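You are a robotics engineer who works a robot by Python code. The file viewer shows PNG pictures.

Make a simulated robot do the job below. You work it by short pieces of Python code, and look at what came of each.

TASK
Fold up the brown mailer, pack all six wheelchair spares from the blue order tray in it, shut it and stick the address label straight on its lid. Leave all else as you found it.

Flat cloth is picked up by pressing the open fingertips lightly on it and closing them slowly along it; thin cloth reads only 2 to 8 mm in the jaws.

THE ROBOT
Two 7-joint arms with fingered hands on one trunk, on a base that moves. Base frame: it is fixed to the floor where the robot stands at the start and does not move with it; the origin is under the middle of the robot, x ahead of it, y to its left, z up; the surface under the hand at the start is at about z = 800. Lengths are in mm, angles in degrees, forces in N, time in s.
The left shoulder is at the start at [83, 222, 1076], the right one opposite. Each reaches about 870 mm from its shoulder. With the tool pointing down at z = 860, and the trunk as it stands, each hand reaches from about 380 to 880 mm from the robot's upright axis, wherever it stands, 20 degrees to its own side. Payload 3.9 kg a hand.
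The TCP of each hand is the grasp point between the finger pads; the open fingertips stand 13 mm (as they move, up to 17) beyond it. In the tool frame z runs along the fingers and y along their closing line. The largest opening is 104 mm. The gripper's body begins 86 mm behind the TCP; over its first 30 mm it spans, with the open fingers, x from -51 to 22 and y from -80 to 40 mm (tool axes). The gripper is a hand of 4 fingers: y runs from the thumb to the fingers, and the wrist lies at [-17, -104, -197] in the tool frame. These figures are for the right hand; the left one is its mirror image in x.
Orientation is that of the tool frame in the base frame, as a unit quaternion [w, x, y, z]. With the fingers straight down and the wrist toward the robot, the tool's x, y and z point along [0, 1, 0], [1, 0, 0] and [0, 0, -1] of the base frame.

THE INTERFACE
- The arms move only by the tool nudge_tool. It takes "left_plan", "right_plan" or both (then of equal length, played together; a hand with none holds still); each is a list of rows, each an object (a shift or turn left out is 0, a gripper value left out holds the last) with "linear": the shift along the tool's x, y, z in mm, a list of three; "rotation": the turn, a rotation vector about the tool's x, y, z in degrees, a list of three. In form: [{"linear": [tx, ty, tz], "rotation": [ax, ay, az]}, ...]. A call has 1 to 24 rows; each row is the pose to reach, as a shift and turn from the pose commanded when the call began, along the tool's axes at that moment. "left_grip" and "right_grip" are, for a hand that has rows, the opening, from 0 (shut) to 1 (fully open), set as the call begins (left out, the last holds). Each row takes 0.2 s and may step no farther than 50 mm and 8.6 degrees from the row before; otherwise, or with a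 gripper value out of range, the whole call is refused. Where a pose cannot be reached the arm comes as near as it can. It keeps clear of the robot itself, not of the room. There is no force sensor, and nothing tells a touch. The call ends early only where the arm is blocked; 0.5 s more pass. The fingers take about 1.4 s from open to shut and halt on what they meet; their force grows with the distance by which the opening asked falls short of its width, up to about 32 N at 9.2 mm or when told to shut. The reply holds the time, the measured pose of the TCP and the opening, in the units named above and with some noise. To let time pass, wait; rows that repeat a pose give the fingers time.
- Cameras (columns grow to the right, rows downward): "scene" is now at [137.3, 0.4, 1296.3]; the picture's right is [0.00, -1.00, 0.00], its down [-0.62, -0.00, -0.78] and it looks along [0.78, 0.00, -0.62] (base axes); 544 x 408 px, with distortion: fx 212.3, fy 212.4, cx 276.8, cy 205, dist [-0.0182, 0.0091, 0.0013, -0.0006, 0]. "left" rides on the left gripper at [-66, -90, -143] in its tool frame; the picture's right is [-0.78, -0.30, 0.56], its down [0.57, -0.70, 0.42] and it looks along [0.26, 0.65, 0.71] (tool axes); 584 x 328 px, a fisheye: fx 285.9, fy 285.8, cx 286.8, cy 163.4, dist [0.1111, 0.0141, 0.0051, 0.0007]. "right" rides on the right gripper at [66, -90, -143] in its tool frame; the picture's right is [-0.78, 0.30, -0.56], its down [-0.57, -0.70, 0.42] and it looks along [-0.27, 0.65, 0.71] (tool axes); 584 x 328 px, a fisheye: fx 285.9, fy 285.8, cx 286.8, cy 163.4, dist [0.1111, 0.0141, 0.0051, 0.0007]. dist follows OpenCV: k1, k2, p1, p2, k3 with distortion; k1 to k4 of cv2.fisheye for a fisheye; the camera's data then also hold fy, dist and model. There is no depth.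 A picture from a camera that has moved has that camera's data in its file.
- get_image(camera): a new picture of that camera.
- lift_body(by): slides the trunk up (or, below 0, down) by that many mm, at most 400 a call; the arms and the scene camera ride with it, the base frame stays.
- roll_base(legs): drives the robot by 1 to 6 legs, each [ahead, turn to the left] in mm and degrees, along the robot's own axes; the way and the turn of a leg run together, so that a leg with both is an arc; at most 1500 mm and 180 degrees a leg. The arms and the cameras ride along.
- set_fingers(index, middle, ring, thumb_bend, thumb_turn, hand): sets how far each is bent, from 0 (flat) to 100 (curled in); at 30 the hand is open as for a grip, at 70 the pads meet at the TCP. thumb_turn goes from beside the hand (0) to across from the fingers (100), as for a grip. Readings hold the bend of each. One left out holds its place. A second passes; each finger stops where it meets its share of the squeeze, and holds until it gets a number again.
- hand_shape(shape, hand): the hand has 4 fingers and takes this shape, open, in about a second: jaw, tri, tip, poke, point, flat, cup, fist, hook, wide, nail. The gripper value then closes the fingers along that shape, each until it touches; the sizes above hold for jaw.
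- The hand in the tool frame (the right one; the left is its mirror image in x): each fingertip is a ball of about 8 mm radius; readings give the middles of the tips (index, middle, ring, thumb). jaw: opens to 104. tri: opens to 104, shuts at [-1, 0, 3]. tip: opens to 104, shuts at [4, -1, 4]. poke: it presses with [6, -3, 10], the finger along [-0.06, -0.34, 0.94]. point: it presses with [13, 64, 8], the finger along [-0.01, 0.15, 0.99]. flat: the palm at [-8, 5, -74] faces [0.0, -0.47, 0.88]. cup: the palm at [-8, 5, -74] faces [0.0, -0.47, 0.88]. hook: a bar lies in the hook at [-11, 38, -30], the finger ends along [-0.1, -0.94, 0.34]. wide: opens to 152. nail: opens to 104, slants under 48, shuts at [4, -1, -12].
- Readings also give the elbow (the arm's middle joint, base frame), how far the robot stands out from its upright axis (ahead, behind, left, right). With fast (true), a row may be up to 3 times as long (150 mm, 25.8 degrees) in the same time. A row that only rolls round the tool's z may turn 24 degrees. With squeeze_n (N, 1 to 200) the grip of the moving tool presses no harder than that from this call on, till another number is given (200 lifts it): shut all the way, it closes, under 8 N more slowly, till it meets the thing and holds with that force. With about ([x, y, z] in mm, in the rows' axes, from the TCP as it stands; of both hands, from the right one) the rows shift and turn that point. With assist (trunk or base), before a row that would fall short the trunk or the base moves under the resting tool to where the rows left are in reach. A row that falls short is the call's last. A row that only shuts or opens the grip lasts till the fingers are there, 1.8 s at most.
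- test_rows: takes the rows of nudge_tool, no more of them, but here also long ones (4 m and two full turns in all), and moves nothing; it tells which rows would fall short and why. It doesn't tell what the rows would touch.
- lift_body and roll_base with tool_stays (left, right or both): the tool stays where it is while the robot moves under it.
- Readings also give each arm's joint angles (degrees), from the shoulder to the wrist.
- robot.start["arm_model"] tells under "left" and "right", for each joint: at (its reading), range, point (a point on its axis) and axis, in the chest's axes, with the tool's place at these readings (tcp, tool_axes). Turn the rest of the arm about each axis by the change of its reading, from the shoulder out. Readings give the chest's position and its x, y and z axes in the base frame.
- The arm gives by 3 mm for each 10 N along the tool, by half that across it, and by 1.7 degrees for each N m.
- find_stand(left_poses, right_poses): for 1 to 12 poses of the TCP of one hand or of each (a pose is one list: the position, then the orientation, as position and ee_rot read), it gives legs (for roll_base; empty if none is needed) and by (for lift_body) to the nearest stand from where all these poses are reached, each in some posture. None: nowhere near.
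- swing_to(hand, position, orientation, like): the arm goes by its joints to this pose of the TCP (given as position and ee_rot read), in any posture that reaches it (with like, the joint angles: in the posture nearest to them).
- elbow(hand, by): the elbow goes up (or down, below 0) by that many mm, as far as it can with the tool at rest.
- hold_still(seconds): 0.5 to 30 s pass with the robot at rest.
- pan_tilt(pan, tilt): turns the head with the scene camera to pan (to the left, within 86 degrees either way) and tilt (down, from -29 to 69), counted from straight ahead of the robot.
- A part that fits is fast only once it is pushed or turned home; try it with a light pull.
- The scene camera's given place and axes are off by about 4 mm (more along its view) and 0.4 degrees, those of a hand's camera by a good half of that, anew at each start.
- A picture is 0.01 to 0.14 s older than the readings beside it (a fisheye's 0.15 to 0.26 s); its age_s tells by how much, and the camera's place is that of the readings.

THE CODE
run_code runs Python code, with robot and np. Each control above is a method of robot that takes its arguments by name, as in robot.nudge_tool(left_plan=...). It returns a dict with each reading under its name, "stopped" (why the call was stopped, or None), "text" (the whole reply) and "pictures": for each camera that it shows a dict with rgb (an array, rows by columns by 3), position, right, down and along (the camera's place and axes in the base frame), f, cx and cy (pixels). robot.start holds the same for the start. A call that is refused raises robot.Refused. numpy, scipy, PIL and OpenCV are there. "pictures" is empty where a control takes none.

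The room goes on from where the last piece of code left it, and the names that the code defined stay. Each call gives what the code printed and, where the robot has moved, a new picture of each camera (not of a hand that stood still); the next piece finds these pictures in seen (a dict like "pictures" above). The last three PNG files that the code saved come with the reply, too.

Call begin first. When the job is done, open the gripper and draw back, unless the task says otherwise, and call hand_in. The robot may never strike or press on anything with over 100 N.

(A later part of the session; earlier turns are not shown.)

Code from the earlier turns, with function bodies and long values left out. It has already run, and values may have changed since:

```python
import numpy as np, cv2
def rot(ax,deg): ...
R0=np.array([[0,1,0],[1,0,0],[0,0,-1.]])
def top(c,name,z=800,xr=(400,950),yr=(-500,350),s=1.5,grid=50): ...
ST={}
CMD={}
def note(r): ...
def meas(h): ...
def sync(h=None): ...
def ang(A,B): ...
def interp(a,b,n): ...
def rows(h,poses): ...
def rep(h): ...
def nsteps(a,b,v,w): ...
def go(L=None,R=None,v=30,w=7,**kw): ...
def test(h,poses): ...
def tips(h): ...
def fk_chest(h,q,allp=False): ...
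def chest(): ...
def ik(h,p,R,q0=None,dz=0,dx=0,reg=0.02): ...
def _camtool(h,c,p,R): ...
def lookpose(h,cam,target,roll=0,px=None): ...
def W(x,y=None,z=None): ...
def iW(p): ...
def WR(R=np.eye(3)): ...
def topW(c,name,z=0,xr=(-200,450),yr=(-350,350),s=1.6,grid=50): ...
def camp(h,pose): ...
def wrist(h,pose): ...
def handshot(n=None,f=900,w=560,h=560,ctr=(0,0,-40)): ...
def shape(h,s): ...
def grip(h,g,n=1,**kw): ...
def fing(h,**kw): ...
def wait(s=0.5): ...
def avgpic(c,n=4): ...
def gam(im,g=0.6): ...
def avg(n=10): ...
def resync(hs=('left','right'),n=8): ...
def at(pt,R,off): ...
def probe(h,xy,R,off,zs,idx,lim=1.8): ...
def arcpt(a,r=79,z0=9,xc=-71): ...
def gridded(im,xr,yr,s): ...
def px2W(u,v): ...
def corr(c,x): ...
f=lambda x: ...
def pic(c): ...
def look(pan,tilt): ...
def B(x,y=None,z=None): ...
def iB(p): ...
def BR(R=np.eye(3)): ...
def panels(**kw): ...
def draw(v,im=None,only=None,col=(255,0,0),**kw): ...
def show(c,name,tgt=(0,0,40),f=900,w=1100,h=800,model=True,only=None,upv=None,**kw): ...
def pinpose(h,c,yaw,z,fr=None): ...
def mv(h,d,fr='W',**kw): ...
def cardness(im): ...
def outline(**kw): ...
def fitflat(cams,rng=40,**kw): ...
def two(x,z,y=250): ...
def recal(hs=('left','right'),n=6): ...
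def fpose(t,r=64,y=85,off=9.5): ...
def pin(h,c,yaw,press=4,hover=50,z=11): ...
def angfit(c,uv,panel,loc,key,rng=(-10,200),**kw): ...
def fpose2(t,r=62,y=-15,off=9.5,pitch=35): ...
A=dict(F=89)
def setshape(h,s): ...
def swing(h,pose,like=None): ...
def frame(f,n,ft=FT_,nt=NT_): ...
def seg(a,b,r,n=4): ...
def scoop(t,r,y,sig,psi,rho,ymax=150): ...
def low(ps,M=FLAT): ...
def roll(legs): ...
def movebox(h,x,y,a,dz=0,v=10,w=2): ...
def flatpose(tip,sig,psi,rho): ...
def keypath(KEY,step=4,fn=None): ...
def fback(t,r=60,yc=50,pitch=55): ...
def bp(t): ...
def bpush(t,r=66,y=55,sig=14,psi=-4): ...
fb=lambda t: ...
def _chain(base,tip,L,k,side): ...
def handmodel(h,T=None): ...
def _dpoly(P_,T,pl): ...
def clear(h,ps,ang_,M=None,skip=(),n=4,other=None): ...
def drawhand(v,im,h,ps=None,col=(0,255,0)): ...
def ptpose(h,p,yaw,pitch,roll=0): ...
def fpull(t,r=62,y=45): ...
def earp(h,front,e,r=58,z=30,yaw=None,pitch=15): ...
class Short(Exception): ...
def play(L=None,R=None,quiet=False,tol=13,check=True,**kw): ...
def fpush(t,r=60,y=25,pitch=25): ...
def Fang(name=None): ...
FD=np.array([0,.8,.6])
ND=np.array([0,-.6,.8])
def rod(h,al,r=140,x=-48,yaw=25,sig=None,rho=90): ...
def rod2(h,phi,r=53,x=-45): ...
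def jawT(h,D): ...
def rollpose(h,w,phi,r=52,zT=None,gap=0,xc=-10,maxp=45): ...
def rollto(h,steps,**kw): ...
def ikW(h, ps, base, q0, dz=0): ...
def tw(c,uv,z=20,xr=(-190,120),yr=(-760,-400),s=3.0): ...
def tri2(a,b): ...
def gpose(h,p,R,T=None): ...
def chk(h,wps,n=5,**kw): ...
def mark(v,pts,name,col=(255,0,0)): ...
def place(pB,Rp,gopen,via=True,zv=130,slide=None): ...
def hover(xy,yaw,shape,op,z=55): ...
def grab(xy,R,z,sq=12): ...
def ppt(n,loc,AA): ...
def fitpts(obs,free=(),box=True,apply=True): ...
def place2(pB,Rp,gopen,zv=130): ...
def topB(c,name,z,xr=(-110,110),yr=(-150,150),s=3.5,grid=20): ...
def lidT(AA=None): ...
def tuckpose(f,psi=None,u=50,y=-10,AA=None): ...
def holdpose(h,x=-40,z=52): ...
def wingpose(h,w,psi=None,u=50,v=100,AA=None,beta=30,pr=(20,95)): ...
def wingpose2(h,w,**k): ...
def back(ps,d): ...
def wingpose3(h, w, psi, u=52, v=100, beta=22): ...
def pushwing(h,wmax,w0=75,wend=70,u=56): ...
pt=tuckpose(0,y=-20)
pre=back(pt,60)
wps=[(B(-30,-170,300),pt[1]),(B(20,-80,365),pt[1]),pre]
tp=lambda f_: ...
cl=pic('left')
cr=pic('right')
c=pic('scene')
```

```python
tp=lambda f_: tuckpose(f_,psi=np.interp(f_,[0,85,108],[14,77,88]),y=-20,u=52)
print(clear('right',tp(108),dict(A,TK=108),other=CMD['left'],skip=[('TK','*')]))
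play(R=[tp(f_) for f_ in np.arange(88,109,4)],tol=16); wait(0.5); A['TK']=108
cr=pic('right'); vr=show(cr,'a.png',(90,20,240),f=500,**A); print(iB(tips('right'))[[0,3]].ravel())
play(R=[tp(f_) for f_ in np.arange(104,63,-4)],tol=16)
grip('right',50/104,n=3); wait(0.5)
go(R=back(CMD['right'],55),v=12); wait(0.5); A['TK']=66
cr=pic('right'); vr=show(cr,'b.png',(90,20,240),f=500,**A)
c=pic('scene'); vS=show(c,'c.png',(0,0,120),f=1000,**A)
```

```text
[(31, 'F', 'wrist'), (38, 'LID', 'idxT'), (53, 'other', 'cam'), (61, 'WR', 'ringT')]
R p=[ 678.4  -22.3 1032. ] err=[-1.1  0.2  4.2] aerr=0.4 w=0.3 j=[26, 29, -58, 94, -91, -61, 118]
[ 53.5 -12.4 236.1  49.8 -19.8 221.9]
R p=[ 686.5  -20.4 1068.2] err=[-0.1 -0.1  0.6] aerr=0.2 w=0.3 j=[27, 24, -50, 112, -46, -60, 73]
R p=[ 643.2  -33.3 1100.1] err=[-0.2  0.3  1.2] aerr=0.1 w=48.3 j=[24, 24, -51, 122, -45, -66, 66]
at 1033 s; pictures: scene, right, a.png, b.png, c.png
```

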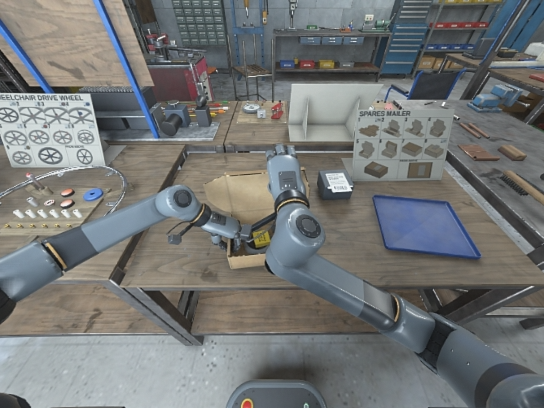

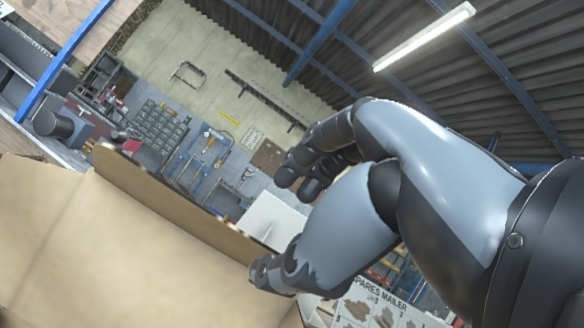

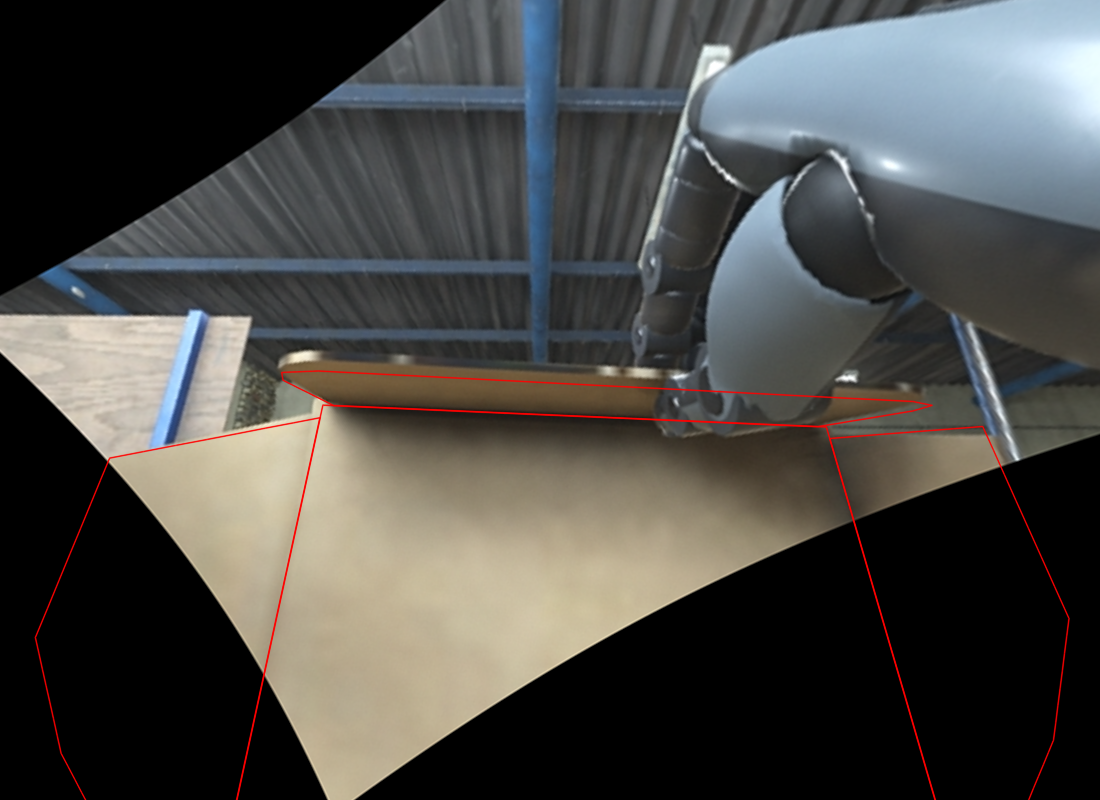

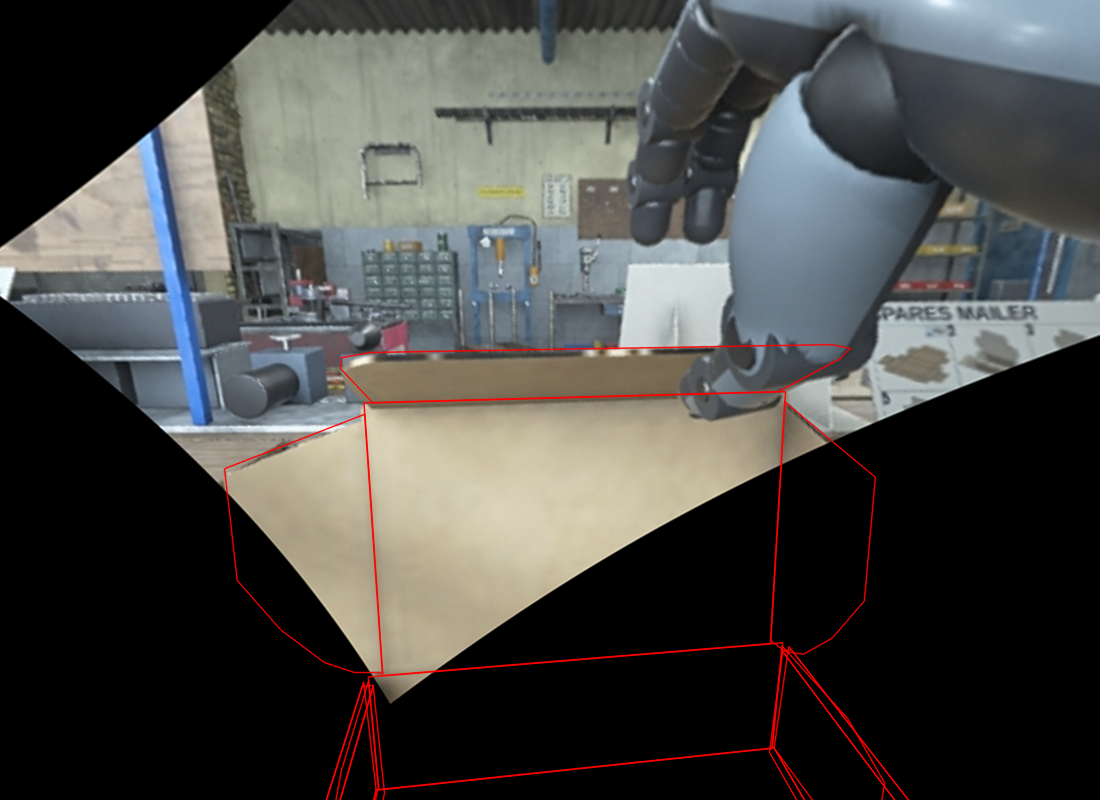

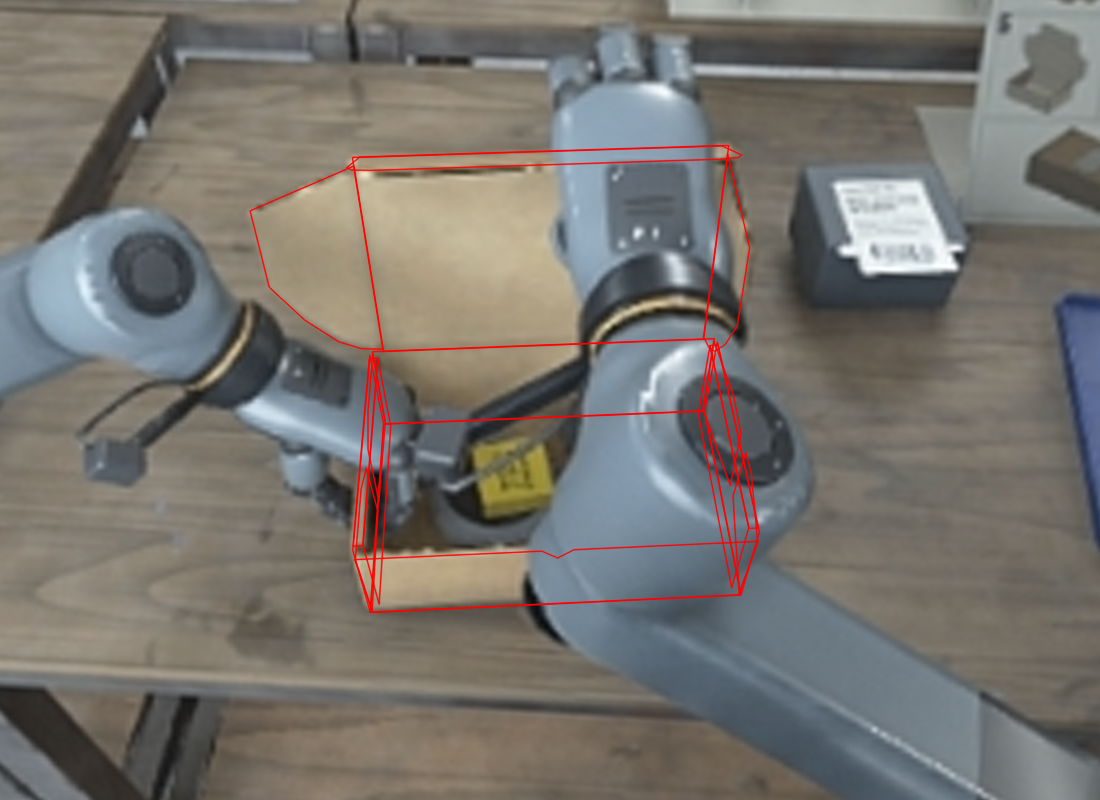

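```python
A['TK']=68
hr=holdpose('right',x=-46,z=54)
wps=[(B(-40,-150,260),BR(rot('z',30)@rot('y',-30)@R0)),(hr[0]+BR()@[-10,-10,100],hr[1]),(hr[0]+[0,0,60],hr[1])]
grip('right',40/104)
print(chk('right',wps), clear('right',hr,A,skip=[('SR','*'),('IR','*'),('TR','*'),('EFR','*')]))
Ml=handmodel('left',jawT('left',20)); q=[25,58,-33,108,66,-27,73]
for w_ in (8,40,80,120):
    ps=wingpose2('left',w_,beta=20); q,e=ik('left',*ps,q0=q); print(w_,q.round(),round(e,1),clear('left',ps,dict(A,WL=w_),M=Ml,other=hr,skip=[('WL','*')]))
go(R=wps,v=30); recal(('right',),n=4); wait(0.5)
cr=pic('right'); vr=show(cr,'a.png',(-20,-100,80),f=600,**A)
```

```text
(28, 'IR', 'idxT') [(21, 'F', 'idxT'), (25, 'WR', 'palm'), (34, 'EBR', 'ringT'), (38, 'base', 'idxT')]
8 [  2.  45. -14. 118.  36. -34.  90.] 0.0 [(40, 'LID', 'thT'), (66, 'TK', 'idxT'), (83, 'SL', 'ringT'), (83, 'TL', 'ringT')]
40 [ -4.  20. -18. 125. -12. -51. 110.] 0.0 [(40, 'LID', 'idxT'), (65, 'TK', 'idxT'), (79, 'SL', 'ringT'), (79, 'TL', 'ringT')]
80 [  2.   5. -32. 114. -54. -77. 134.] 0.0 [(38, 'LID', 'idxT'), (57, 'TK', 'thP'), (70, 'SL', 'ringT'), (70, 'TL', 'ringT')]
120 [  20.  -10.  -32.   84.  -70. -104.  151.] 0.0 [(32, 'LID', 'thT'), (47, 'other', 'wrist'), (48, 'TK', 'thP'), (72, 'IL', 'ringT')]
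R p=[ 619.8 -150.1  914.3] err=[ 0.1 -0.8  0.3] aerr=0.2 w=39.9 j=[50, 61, -52, 109, 103, -65, -48]
recal right [-1.   0.   0.5] [0.4 0.5 0.6] 0.17
at 1040 s; pictures: scene, right, a.png
```

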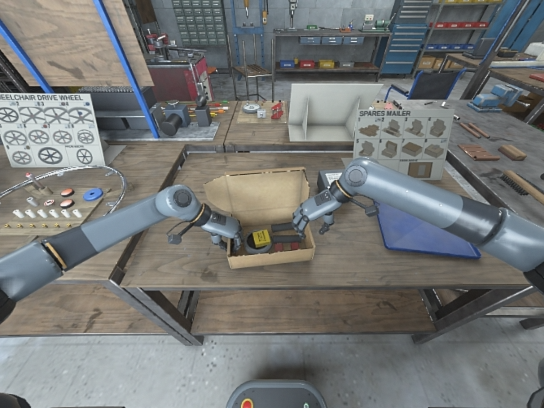

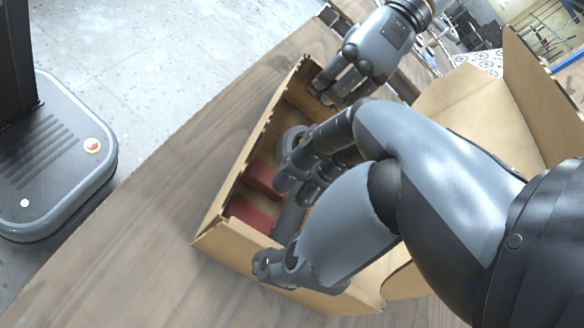

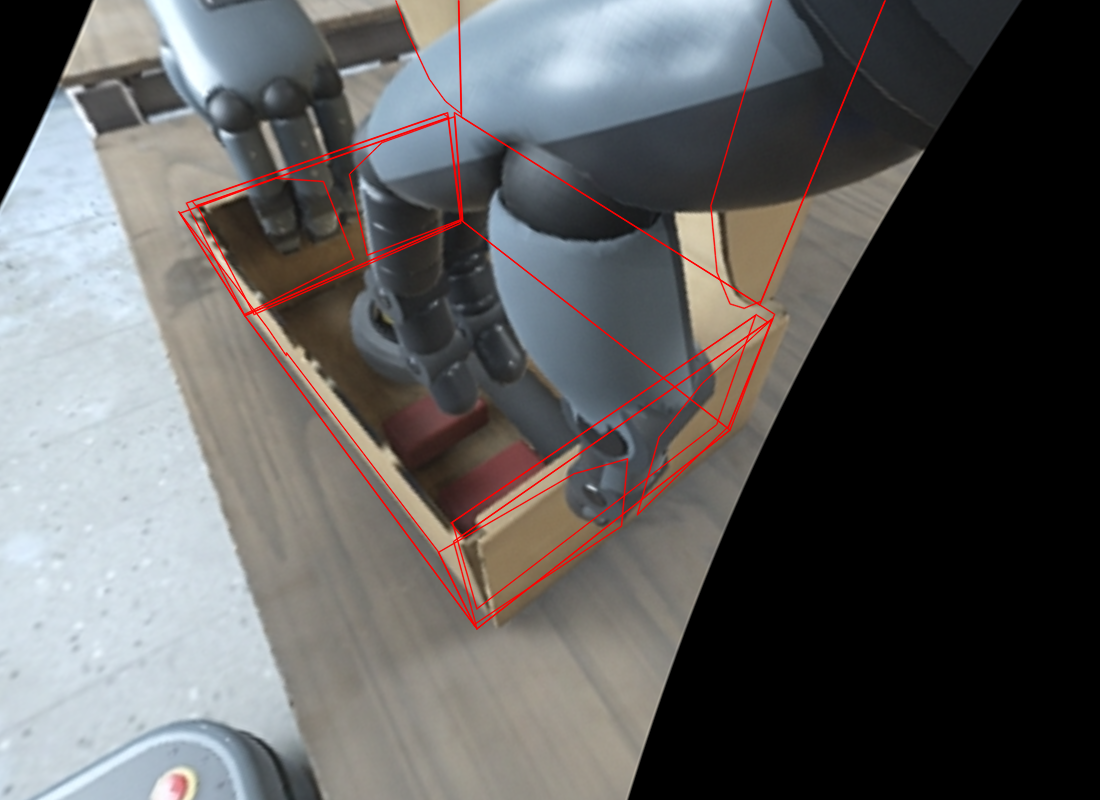

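```python
fitpts([(vr,(497,626),None,(-80,-127.5,1)),(vr,(463,543),None,(-84,-126,79)),(vr,(788,314),None,(83,-127.5,82)),(vr,(742,432),None,(80,-127.5,1)),(vr,(190,209),None,(-84,126,79))])
print(iB(tips('left')))
hr=holdpose('right',x=-46,z=54)
go(R=[(hr[0]+[0,0,45],hr[1]),hr],v=10)
grip('right',0.0,n=2,squeeze_n=30); wait(0.6); print(ST['right_grip_width'],iB(tips('right')))
grip('left',40/104,n=3)
p,R=CMD['left']
pw=back(wingpose2('left',8,beta=20),75)
wps=[(p+[0,0,60],R),(p+BR()@[-10,70,110],R),pw]
print(chk('left',wps[1:]))
go(L=wps[0],v=12,quiet=True); go(L=wps[1:],v=25,left_grip=50/104)
recal(('left',),n=4); wait(0.5)
cl=avgpic('left',2); vl=show(cl,'a.png',(70,100,170),f=500,**A)
c=pic('scene'); vS=show(c,'b.png',(0,0,120),f=1000,**A)
```

```text
fit [-88.5 -15.2   5.1] res [0.3 1.7 0.7 2.3 1.4]
[[-47.6 117.5  50.4]
 [-28.8 117.1  48.9]
 [-10.2 116.9  53.1]
 [-39.1 137.8  51.5]]
R p=[ 625.2 -151.2  852.6] err=[-0.5 -0.4 -1.4] aerr=0.3 w=39.9 j=[46, 56, -55, 103, 99, -63, -54]
3.9 [[ -53.8 -113.4   50.2]
 [ -35.6 -112.3   50.7]
 [ -15.4 -111.    54.5]
 [ -46.3 -132.3   51.7]]
(-2, 'IL', 'midT')
L p=[ 623.1  223.4 1010.7] err=[-0.9 -2.   0.1] aerr=0.2 w=48.0 j=[-1, 82, -25, 115, 0, -5, 154]
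recal left [ 0.6 -0.1  0.7] [0.2 0.6 0.6] 0.37
at 1056 s; pictures: scene, right, left, a.png, b.png
```

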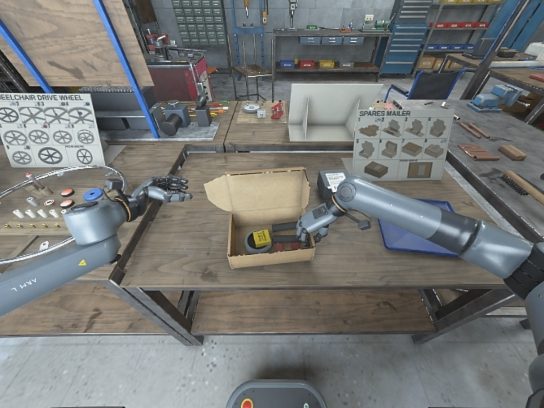

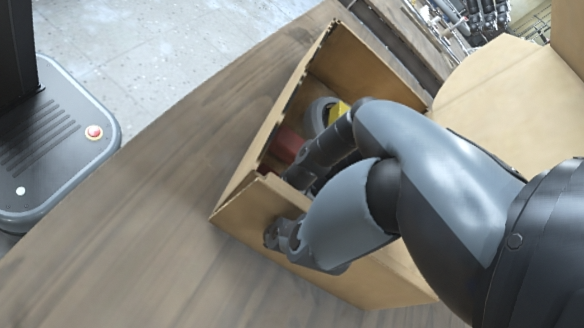

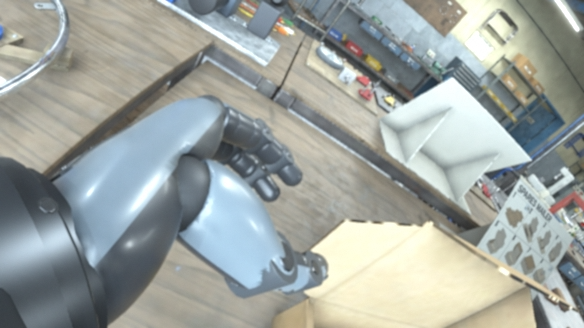

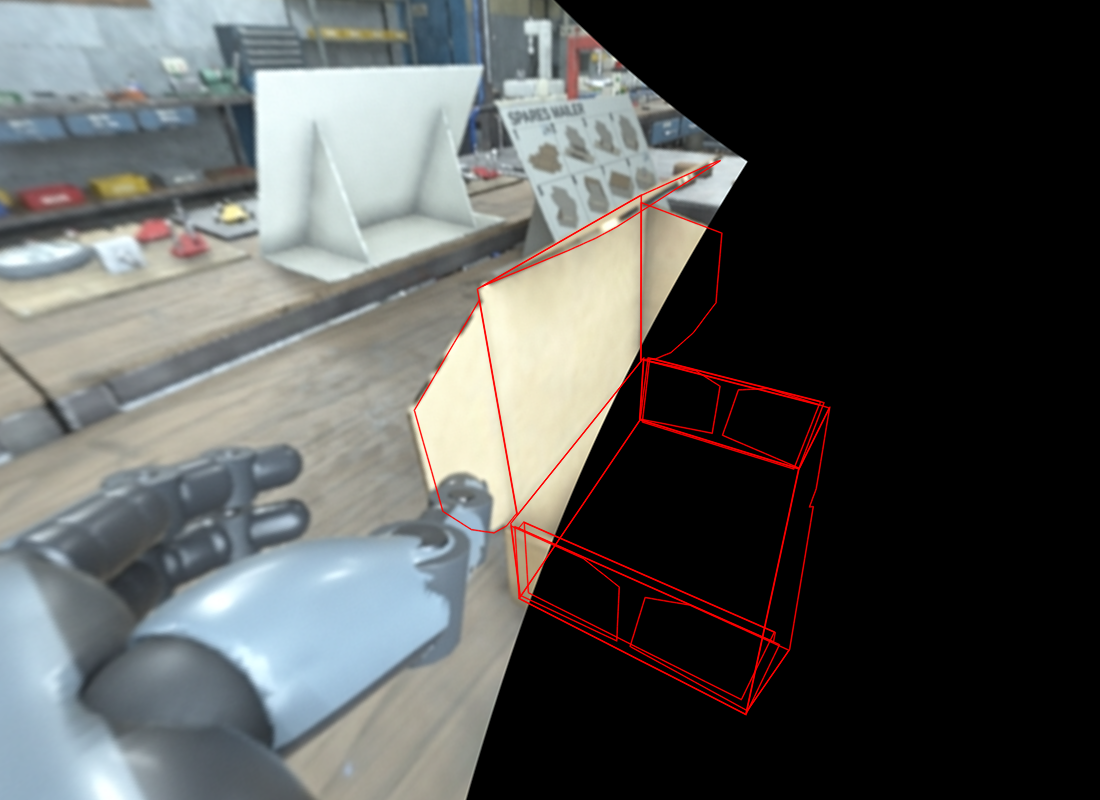

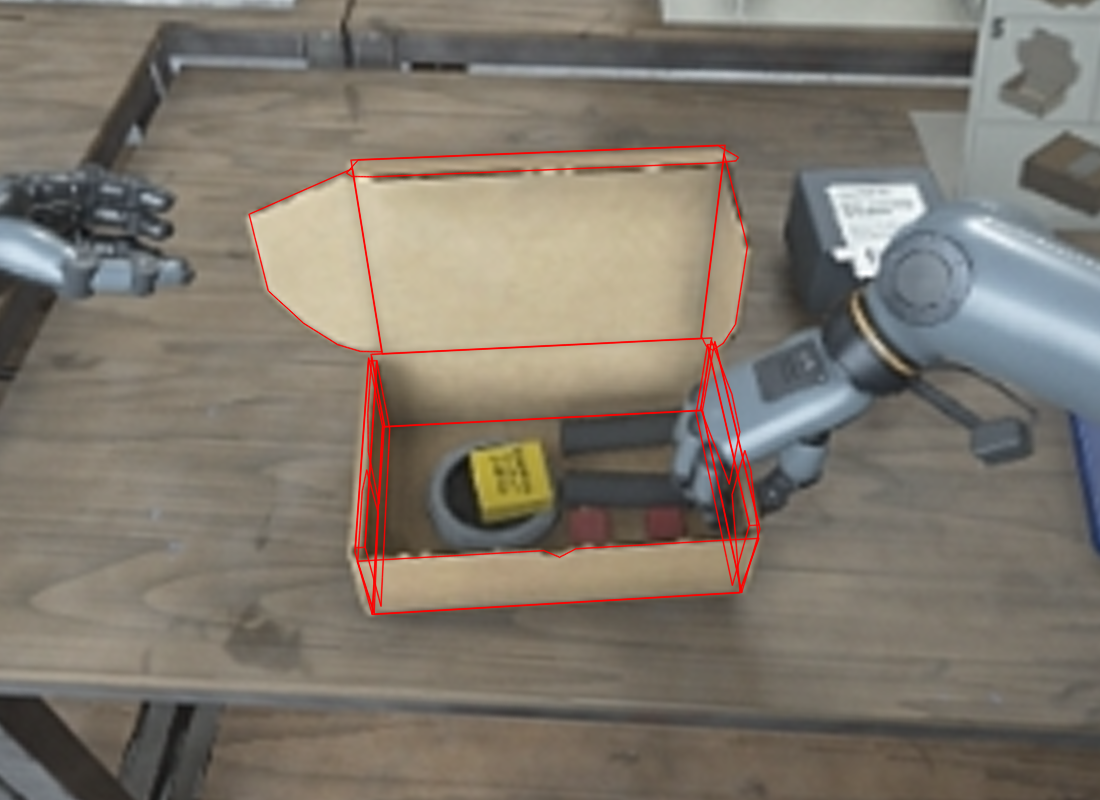

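```python
wl=lambda w_: wingpose2('left',w_,beta=22)
print(test('left',[wl(8)]+[wl(w_) for w_ in np.arange(15,121,7)])[:300])
go(L=wl(6),v=10)
grip('left',0.0,n=2,squeeze_n=8); wait(0.7); print(ST['left_grip_width'],iB(tips('left')))
play(L=[wl(w_) for w_ in np.arange(8,61,4)])
play(L=[wl(w_) for w_ in np.arange(64,121,4)]); wait(0.5); A['WL']=120
cl=pic('left'); show(cl,'a.png',(70,110,180),f=500,**A)
play(L=[wl(w_) for w_ in np.arange(116,79,-4)],quiet=True)
grip('left',55/104,n=3); wait(1.0); A['WL']=76
cl=pic('left'); vl=show(cl,'b.png',(70,110,170),f=700,**A)
```

```text
every row is in reach
left fingertips at the last pose, as now bent (base frame): [[644.0, 114.0, 994.0], [634.0, 111.0, 976.0], [623.0, 103.0, 959.0], [672.0, 56.0, 984.0]]
L p=[667.6 168.7 982.3] err=[ 0.8 -1.4  0. ] aerr=0.4 w=48.0 j=[16, 73, -41, 113, 8, -15, 141]
1.3 [[ 98.9 164.9 187.8]
 [ 96.4 171.1 170.8]
 [ 94.2 181.4 153.5]
 [ 83.  161.5 182.4]]
L p=[636.5 133.8 986.6] err=[-0.6  0.6  0.1] aerr=0.2 w=1.3 j=[13, 45, -43, 125, -23, -78, 151]
L p=[654.5  83.8 987.4] err=[1.9 0.6 0.8] aerr=0.2 w=0.6 j=[28, 0, -41, 85, -54, -114, 155]
at 1074 s; pictures: scene, left, a.png, b.png
```

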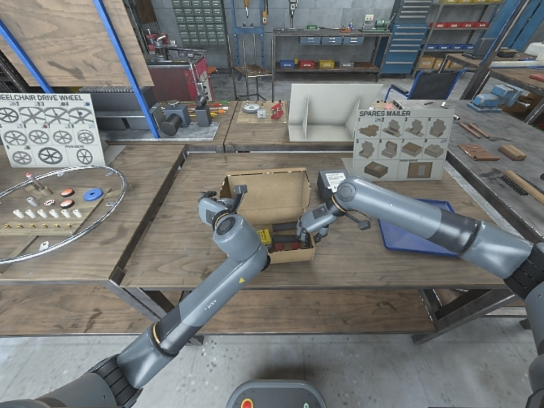

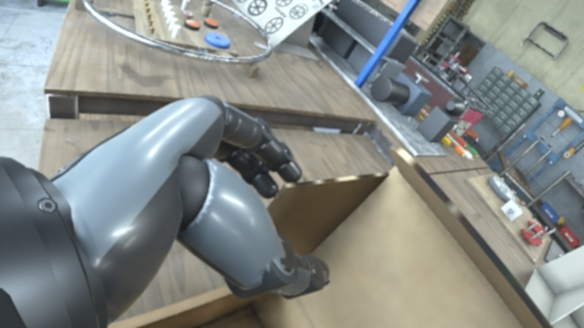

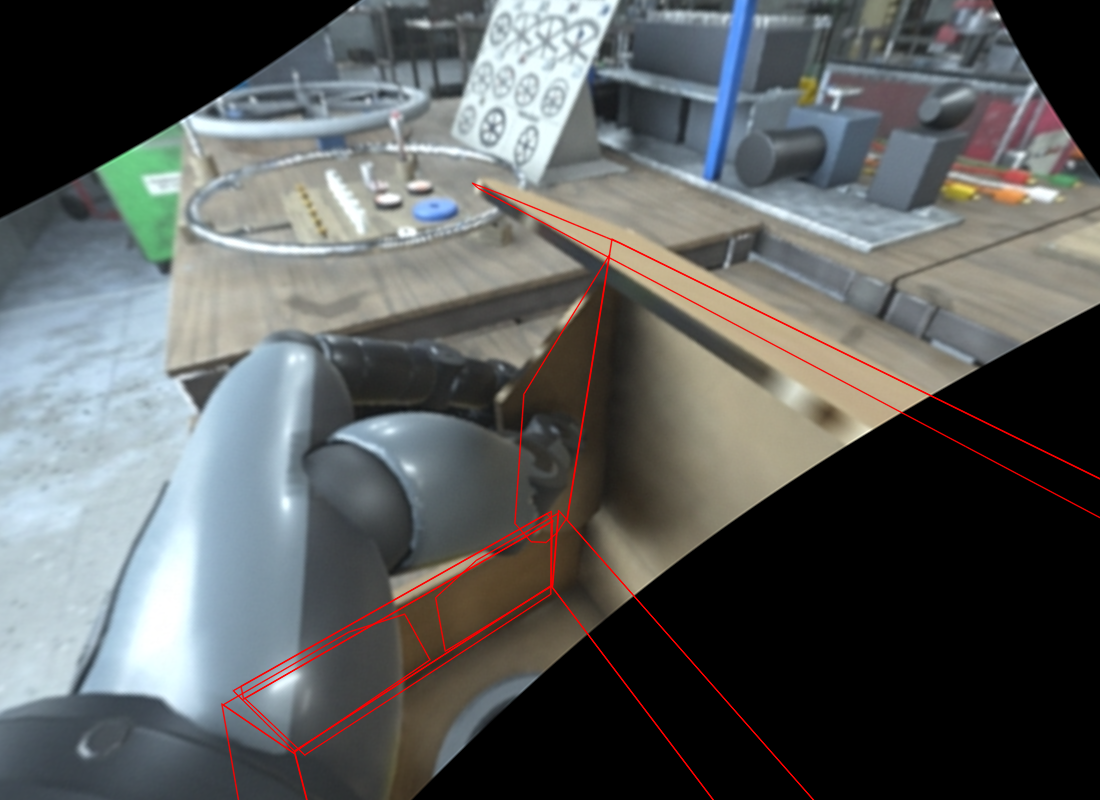

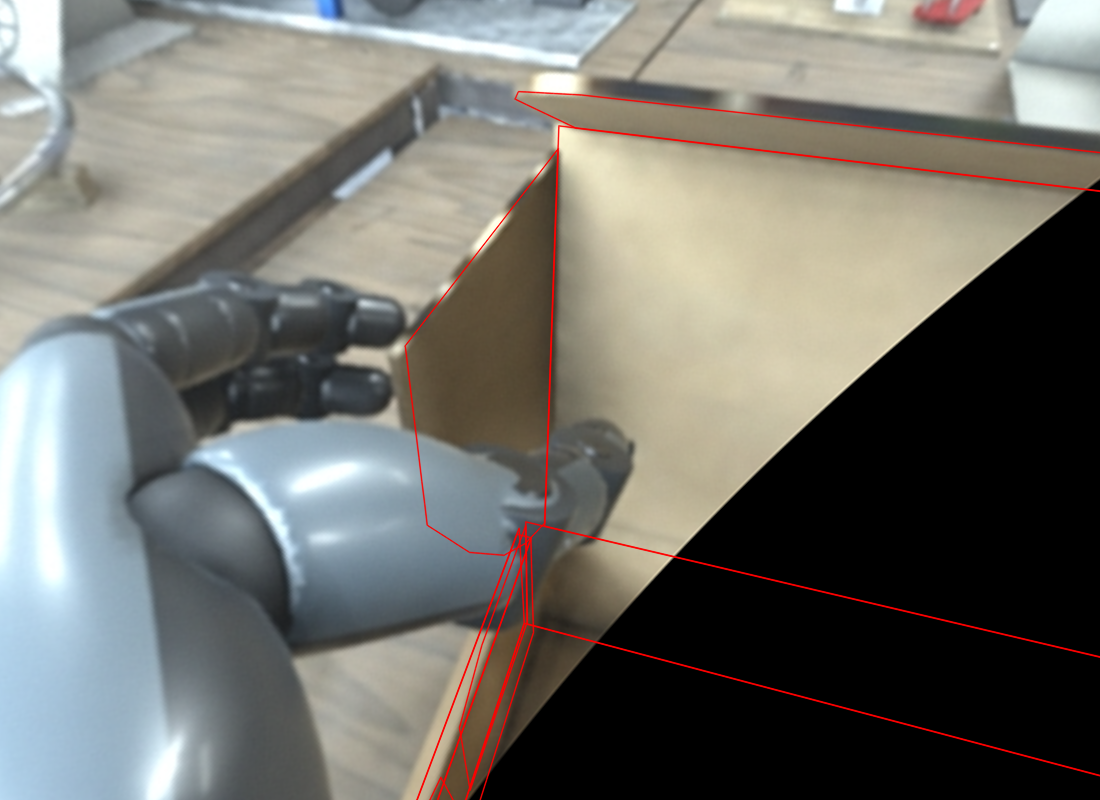

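```python
wingpose3.__defaults__=(52,100,17)
print(clear('left',wingpose3('left',135,100,u=56),dict(A,WL=135),other=CMD['right'],skip=[('WL','idxT')]))
vl=pushwing('left',135.5)
go(L=back(CMD['left'],60),v=15,quiet=True)
ps=lookpose('left',B(-200,120,250),B(50,120,130),roll=0)
print(iB(ps[0]),chk('left',[ps]),ik('left',*ps))
```

```text
[(4, 'WL', 'midT'), (22, 'other', 'wrist'), (28, 'LID', 'thT'), (58, 'TK', 'thP')]
L p=[665.9  41.2 975.6] err=[ 1.2 -0.4 -0.9] aerr=0.2 w=56.3 j=[30, -2, -46, 79, -54, -113, 163]
[ 51.7  81.9 184.5]
[-47.4 197.5 193.6] (53, 'WL', 'idxT') (array([  1.6,  66.5, -42.4, 144. , -28.8, -76. ,  82.1]), 0.030850864528740585)
at 1084 s; pictures: scene, left, a.png, b.png
```

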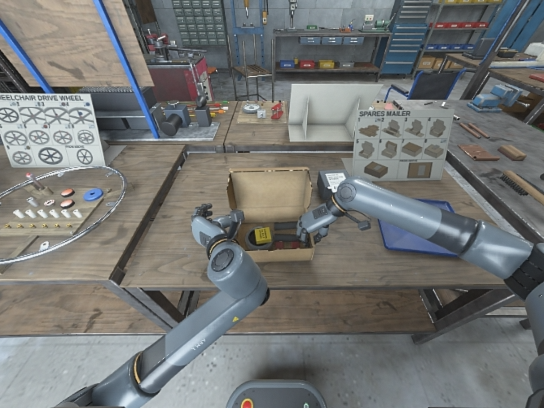

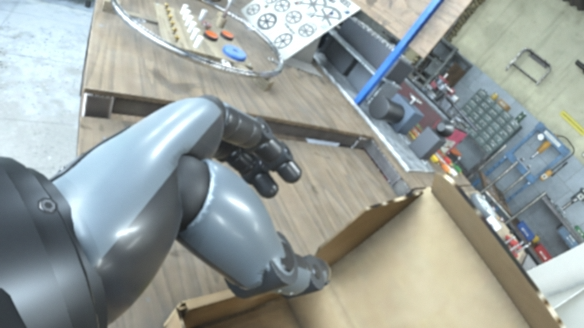

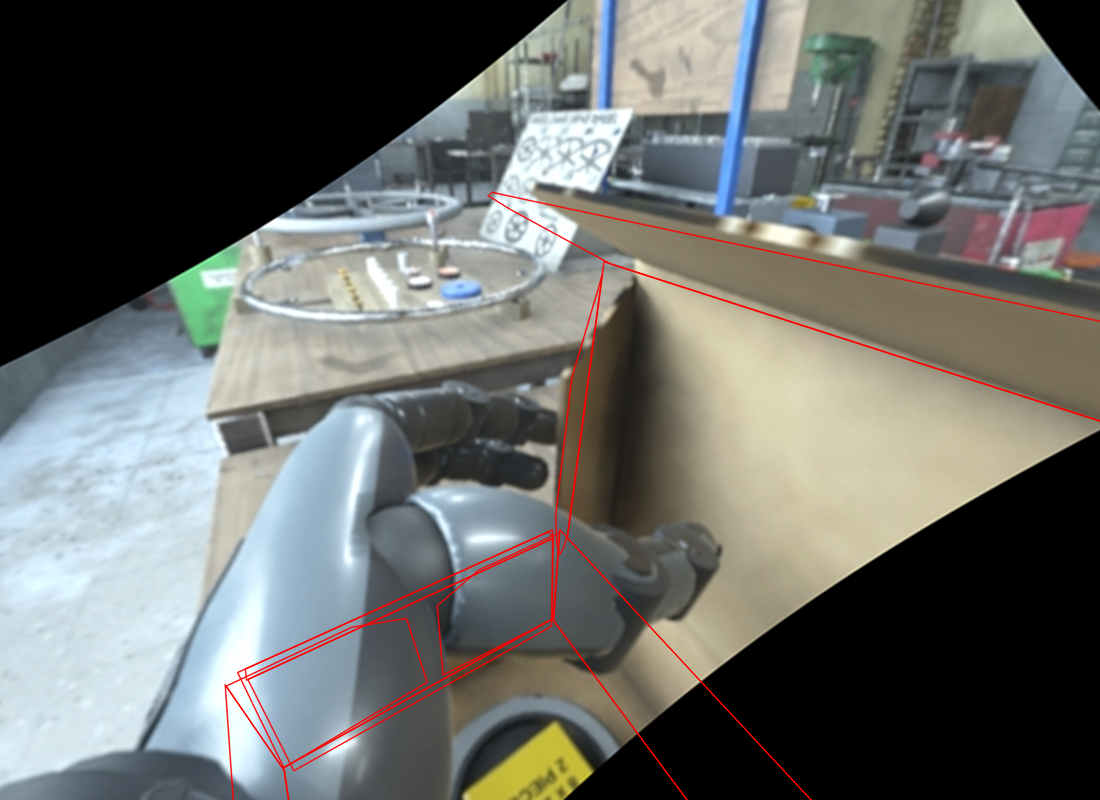

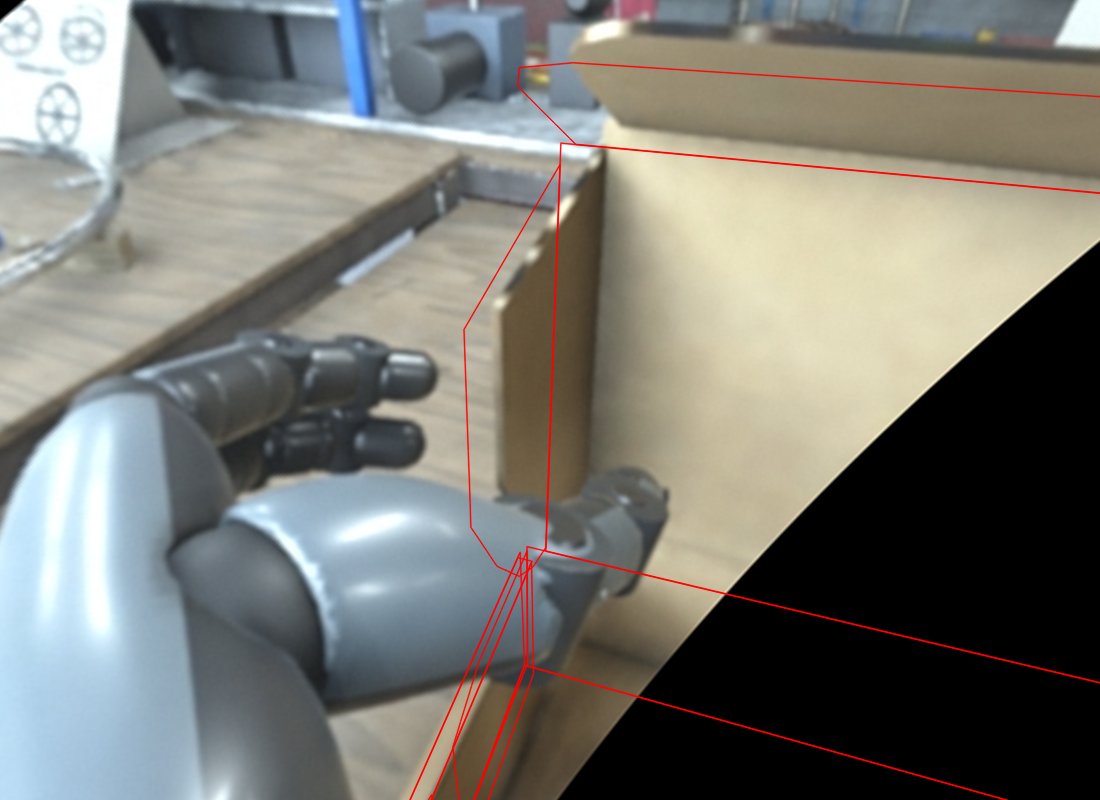

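```python
ps=lookpose('left',B(-170,116,245),B(50,116,125),roll=0)
print(iB(ps[0]),chk('left',[ps]),ik('left',*ps))
go(L=ps,v=20); wait(0.7)
cl=avgpic('left',3); vl=show(cl,'a.png',(40,90,140),f=750,**A)
c=avgpic('scene',3); vS=show(c,'b.png',(0,0,120),f=1000,**A)
```

```text
[-20.3 193.4 181. ] (49, 'WL', 'idxT') (array([ 12.4,  70.1, -48.5, 140. , -20.6, -76.3,  85.7]), 0.015407897275047945)
L p=[553.9 158.4 980.9] err=[-0.  -0.6 -0.1] aerr=0.2 w=55.5 j=[10, 67, -46, 140, -21, -76, 83]
at 1088 s; pictures: scene, left, a.png, b.png
```

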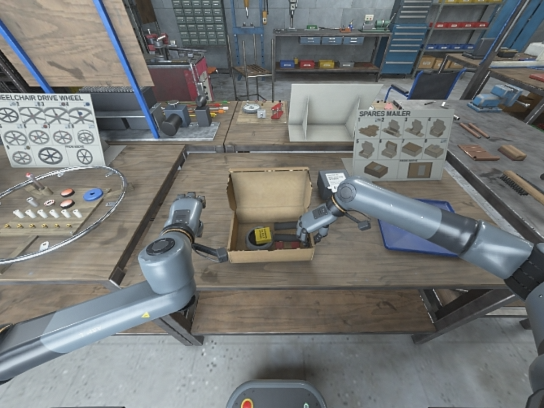

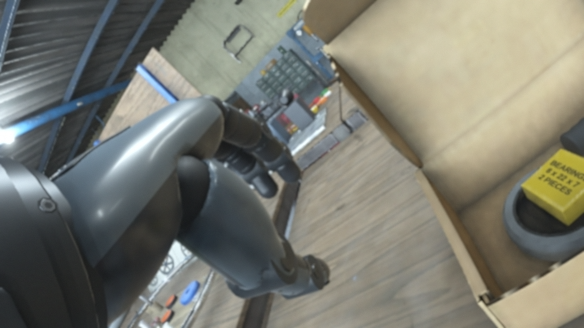

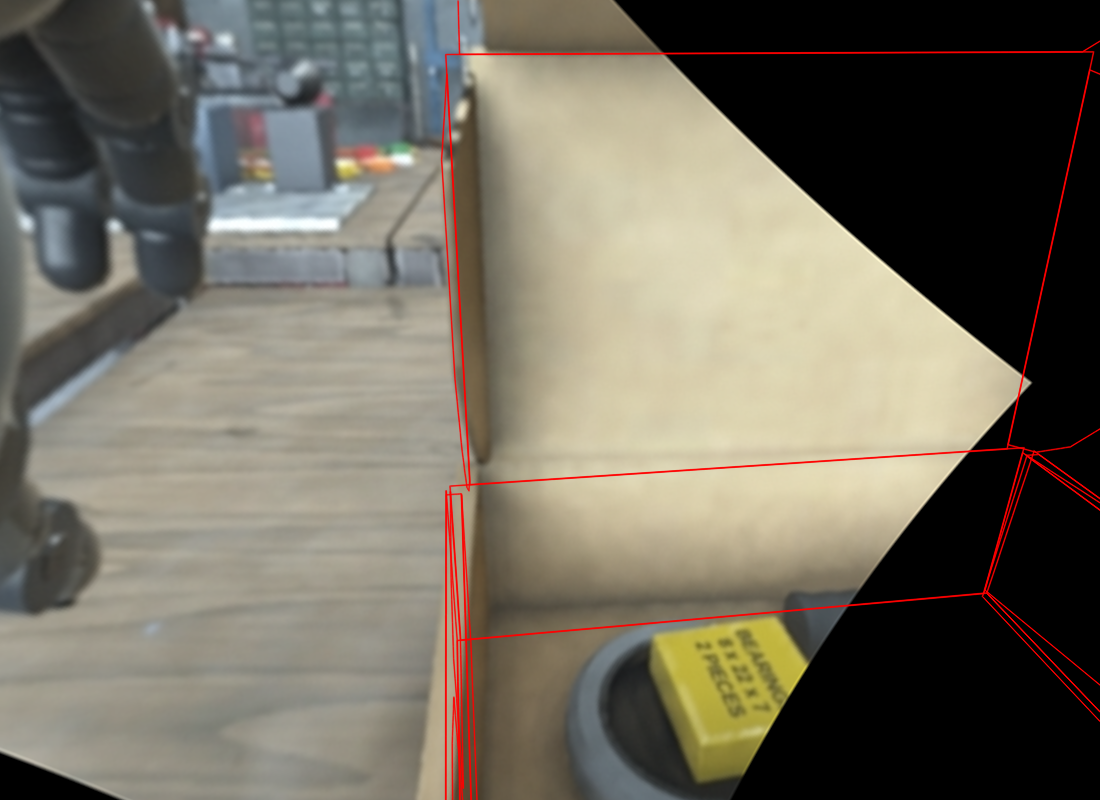

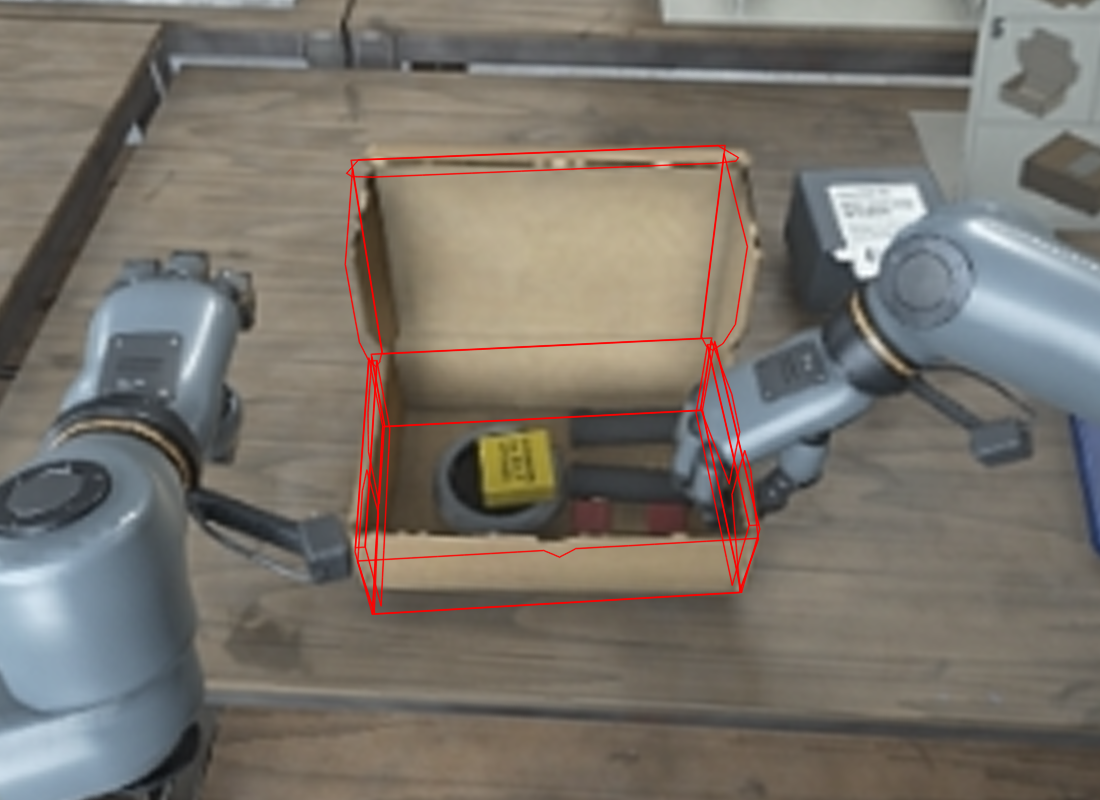

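```python
fitpts([(vl,(472,75),'WL',(0,-152)),(vl,(449,150),'WL',(68,-128)),(vl,(462,360),'WL',(68,-68)),(vl,(483,463),'WL',(0,-2)),(vl,(468,52),'LID',(158,117)),(cl,(478,304),None,(-80,127.5,82)),
 (vS,(369,590),None,(-80,126,1)),(vS,(741,596),None,(-80,-126,1)),(vS,(759,243),'WR',(68,128)),(vS,(735,150),'LID',(158,-117))],free=('WL','LID','WR'))
show(cl,'a.png',(40,90,140),f=750,**A); show(c,'b.png',(0,0,120),f=1000,**A)
print(A,FD,ND,iB(tips('right')))
```

```text
fit [-82.5 -15.9   1.2  87.   -3.5  83.4] res [1.2 0.5 1.  1.3 0.6 2.8 2.5 5.1 2.1 3. ]
{'F': 86, 'B': 87, 'LID': -3.5332853270163684, 'EFL': 90, 'EBL': 90, 'SL': 90, 'TL': 90, 'IL': 90, 'EBR': 84, 'EFR': 84, 'SR': 90, 'TR': 90, 'IR': 90, 'WR': 83.44750330759845, 'WL': 87.01889858593346, 'TK': 68} [0.  0.8 0.6] [ 0.  -0.6  0.8] [[ -52.1 -116.6   48.7]
 [ -32.7 -116.6   49.7]
 [ -12.9 -116.1   52.8]
 [ -42.  -136.3   49.1]]
at 1088 s; pictures: a.png, b.png
```

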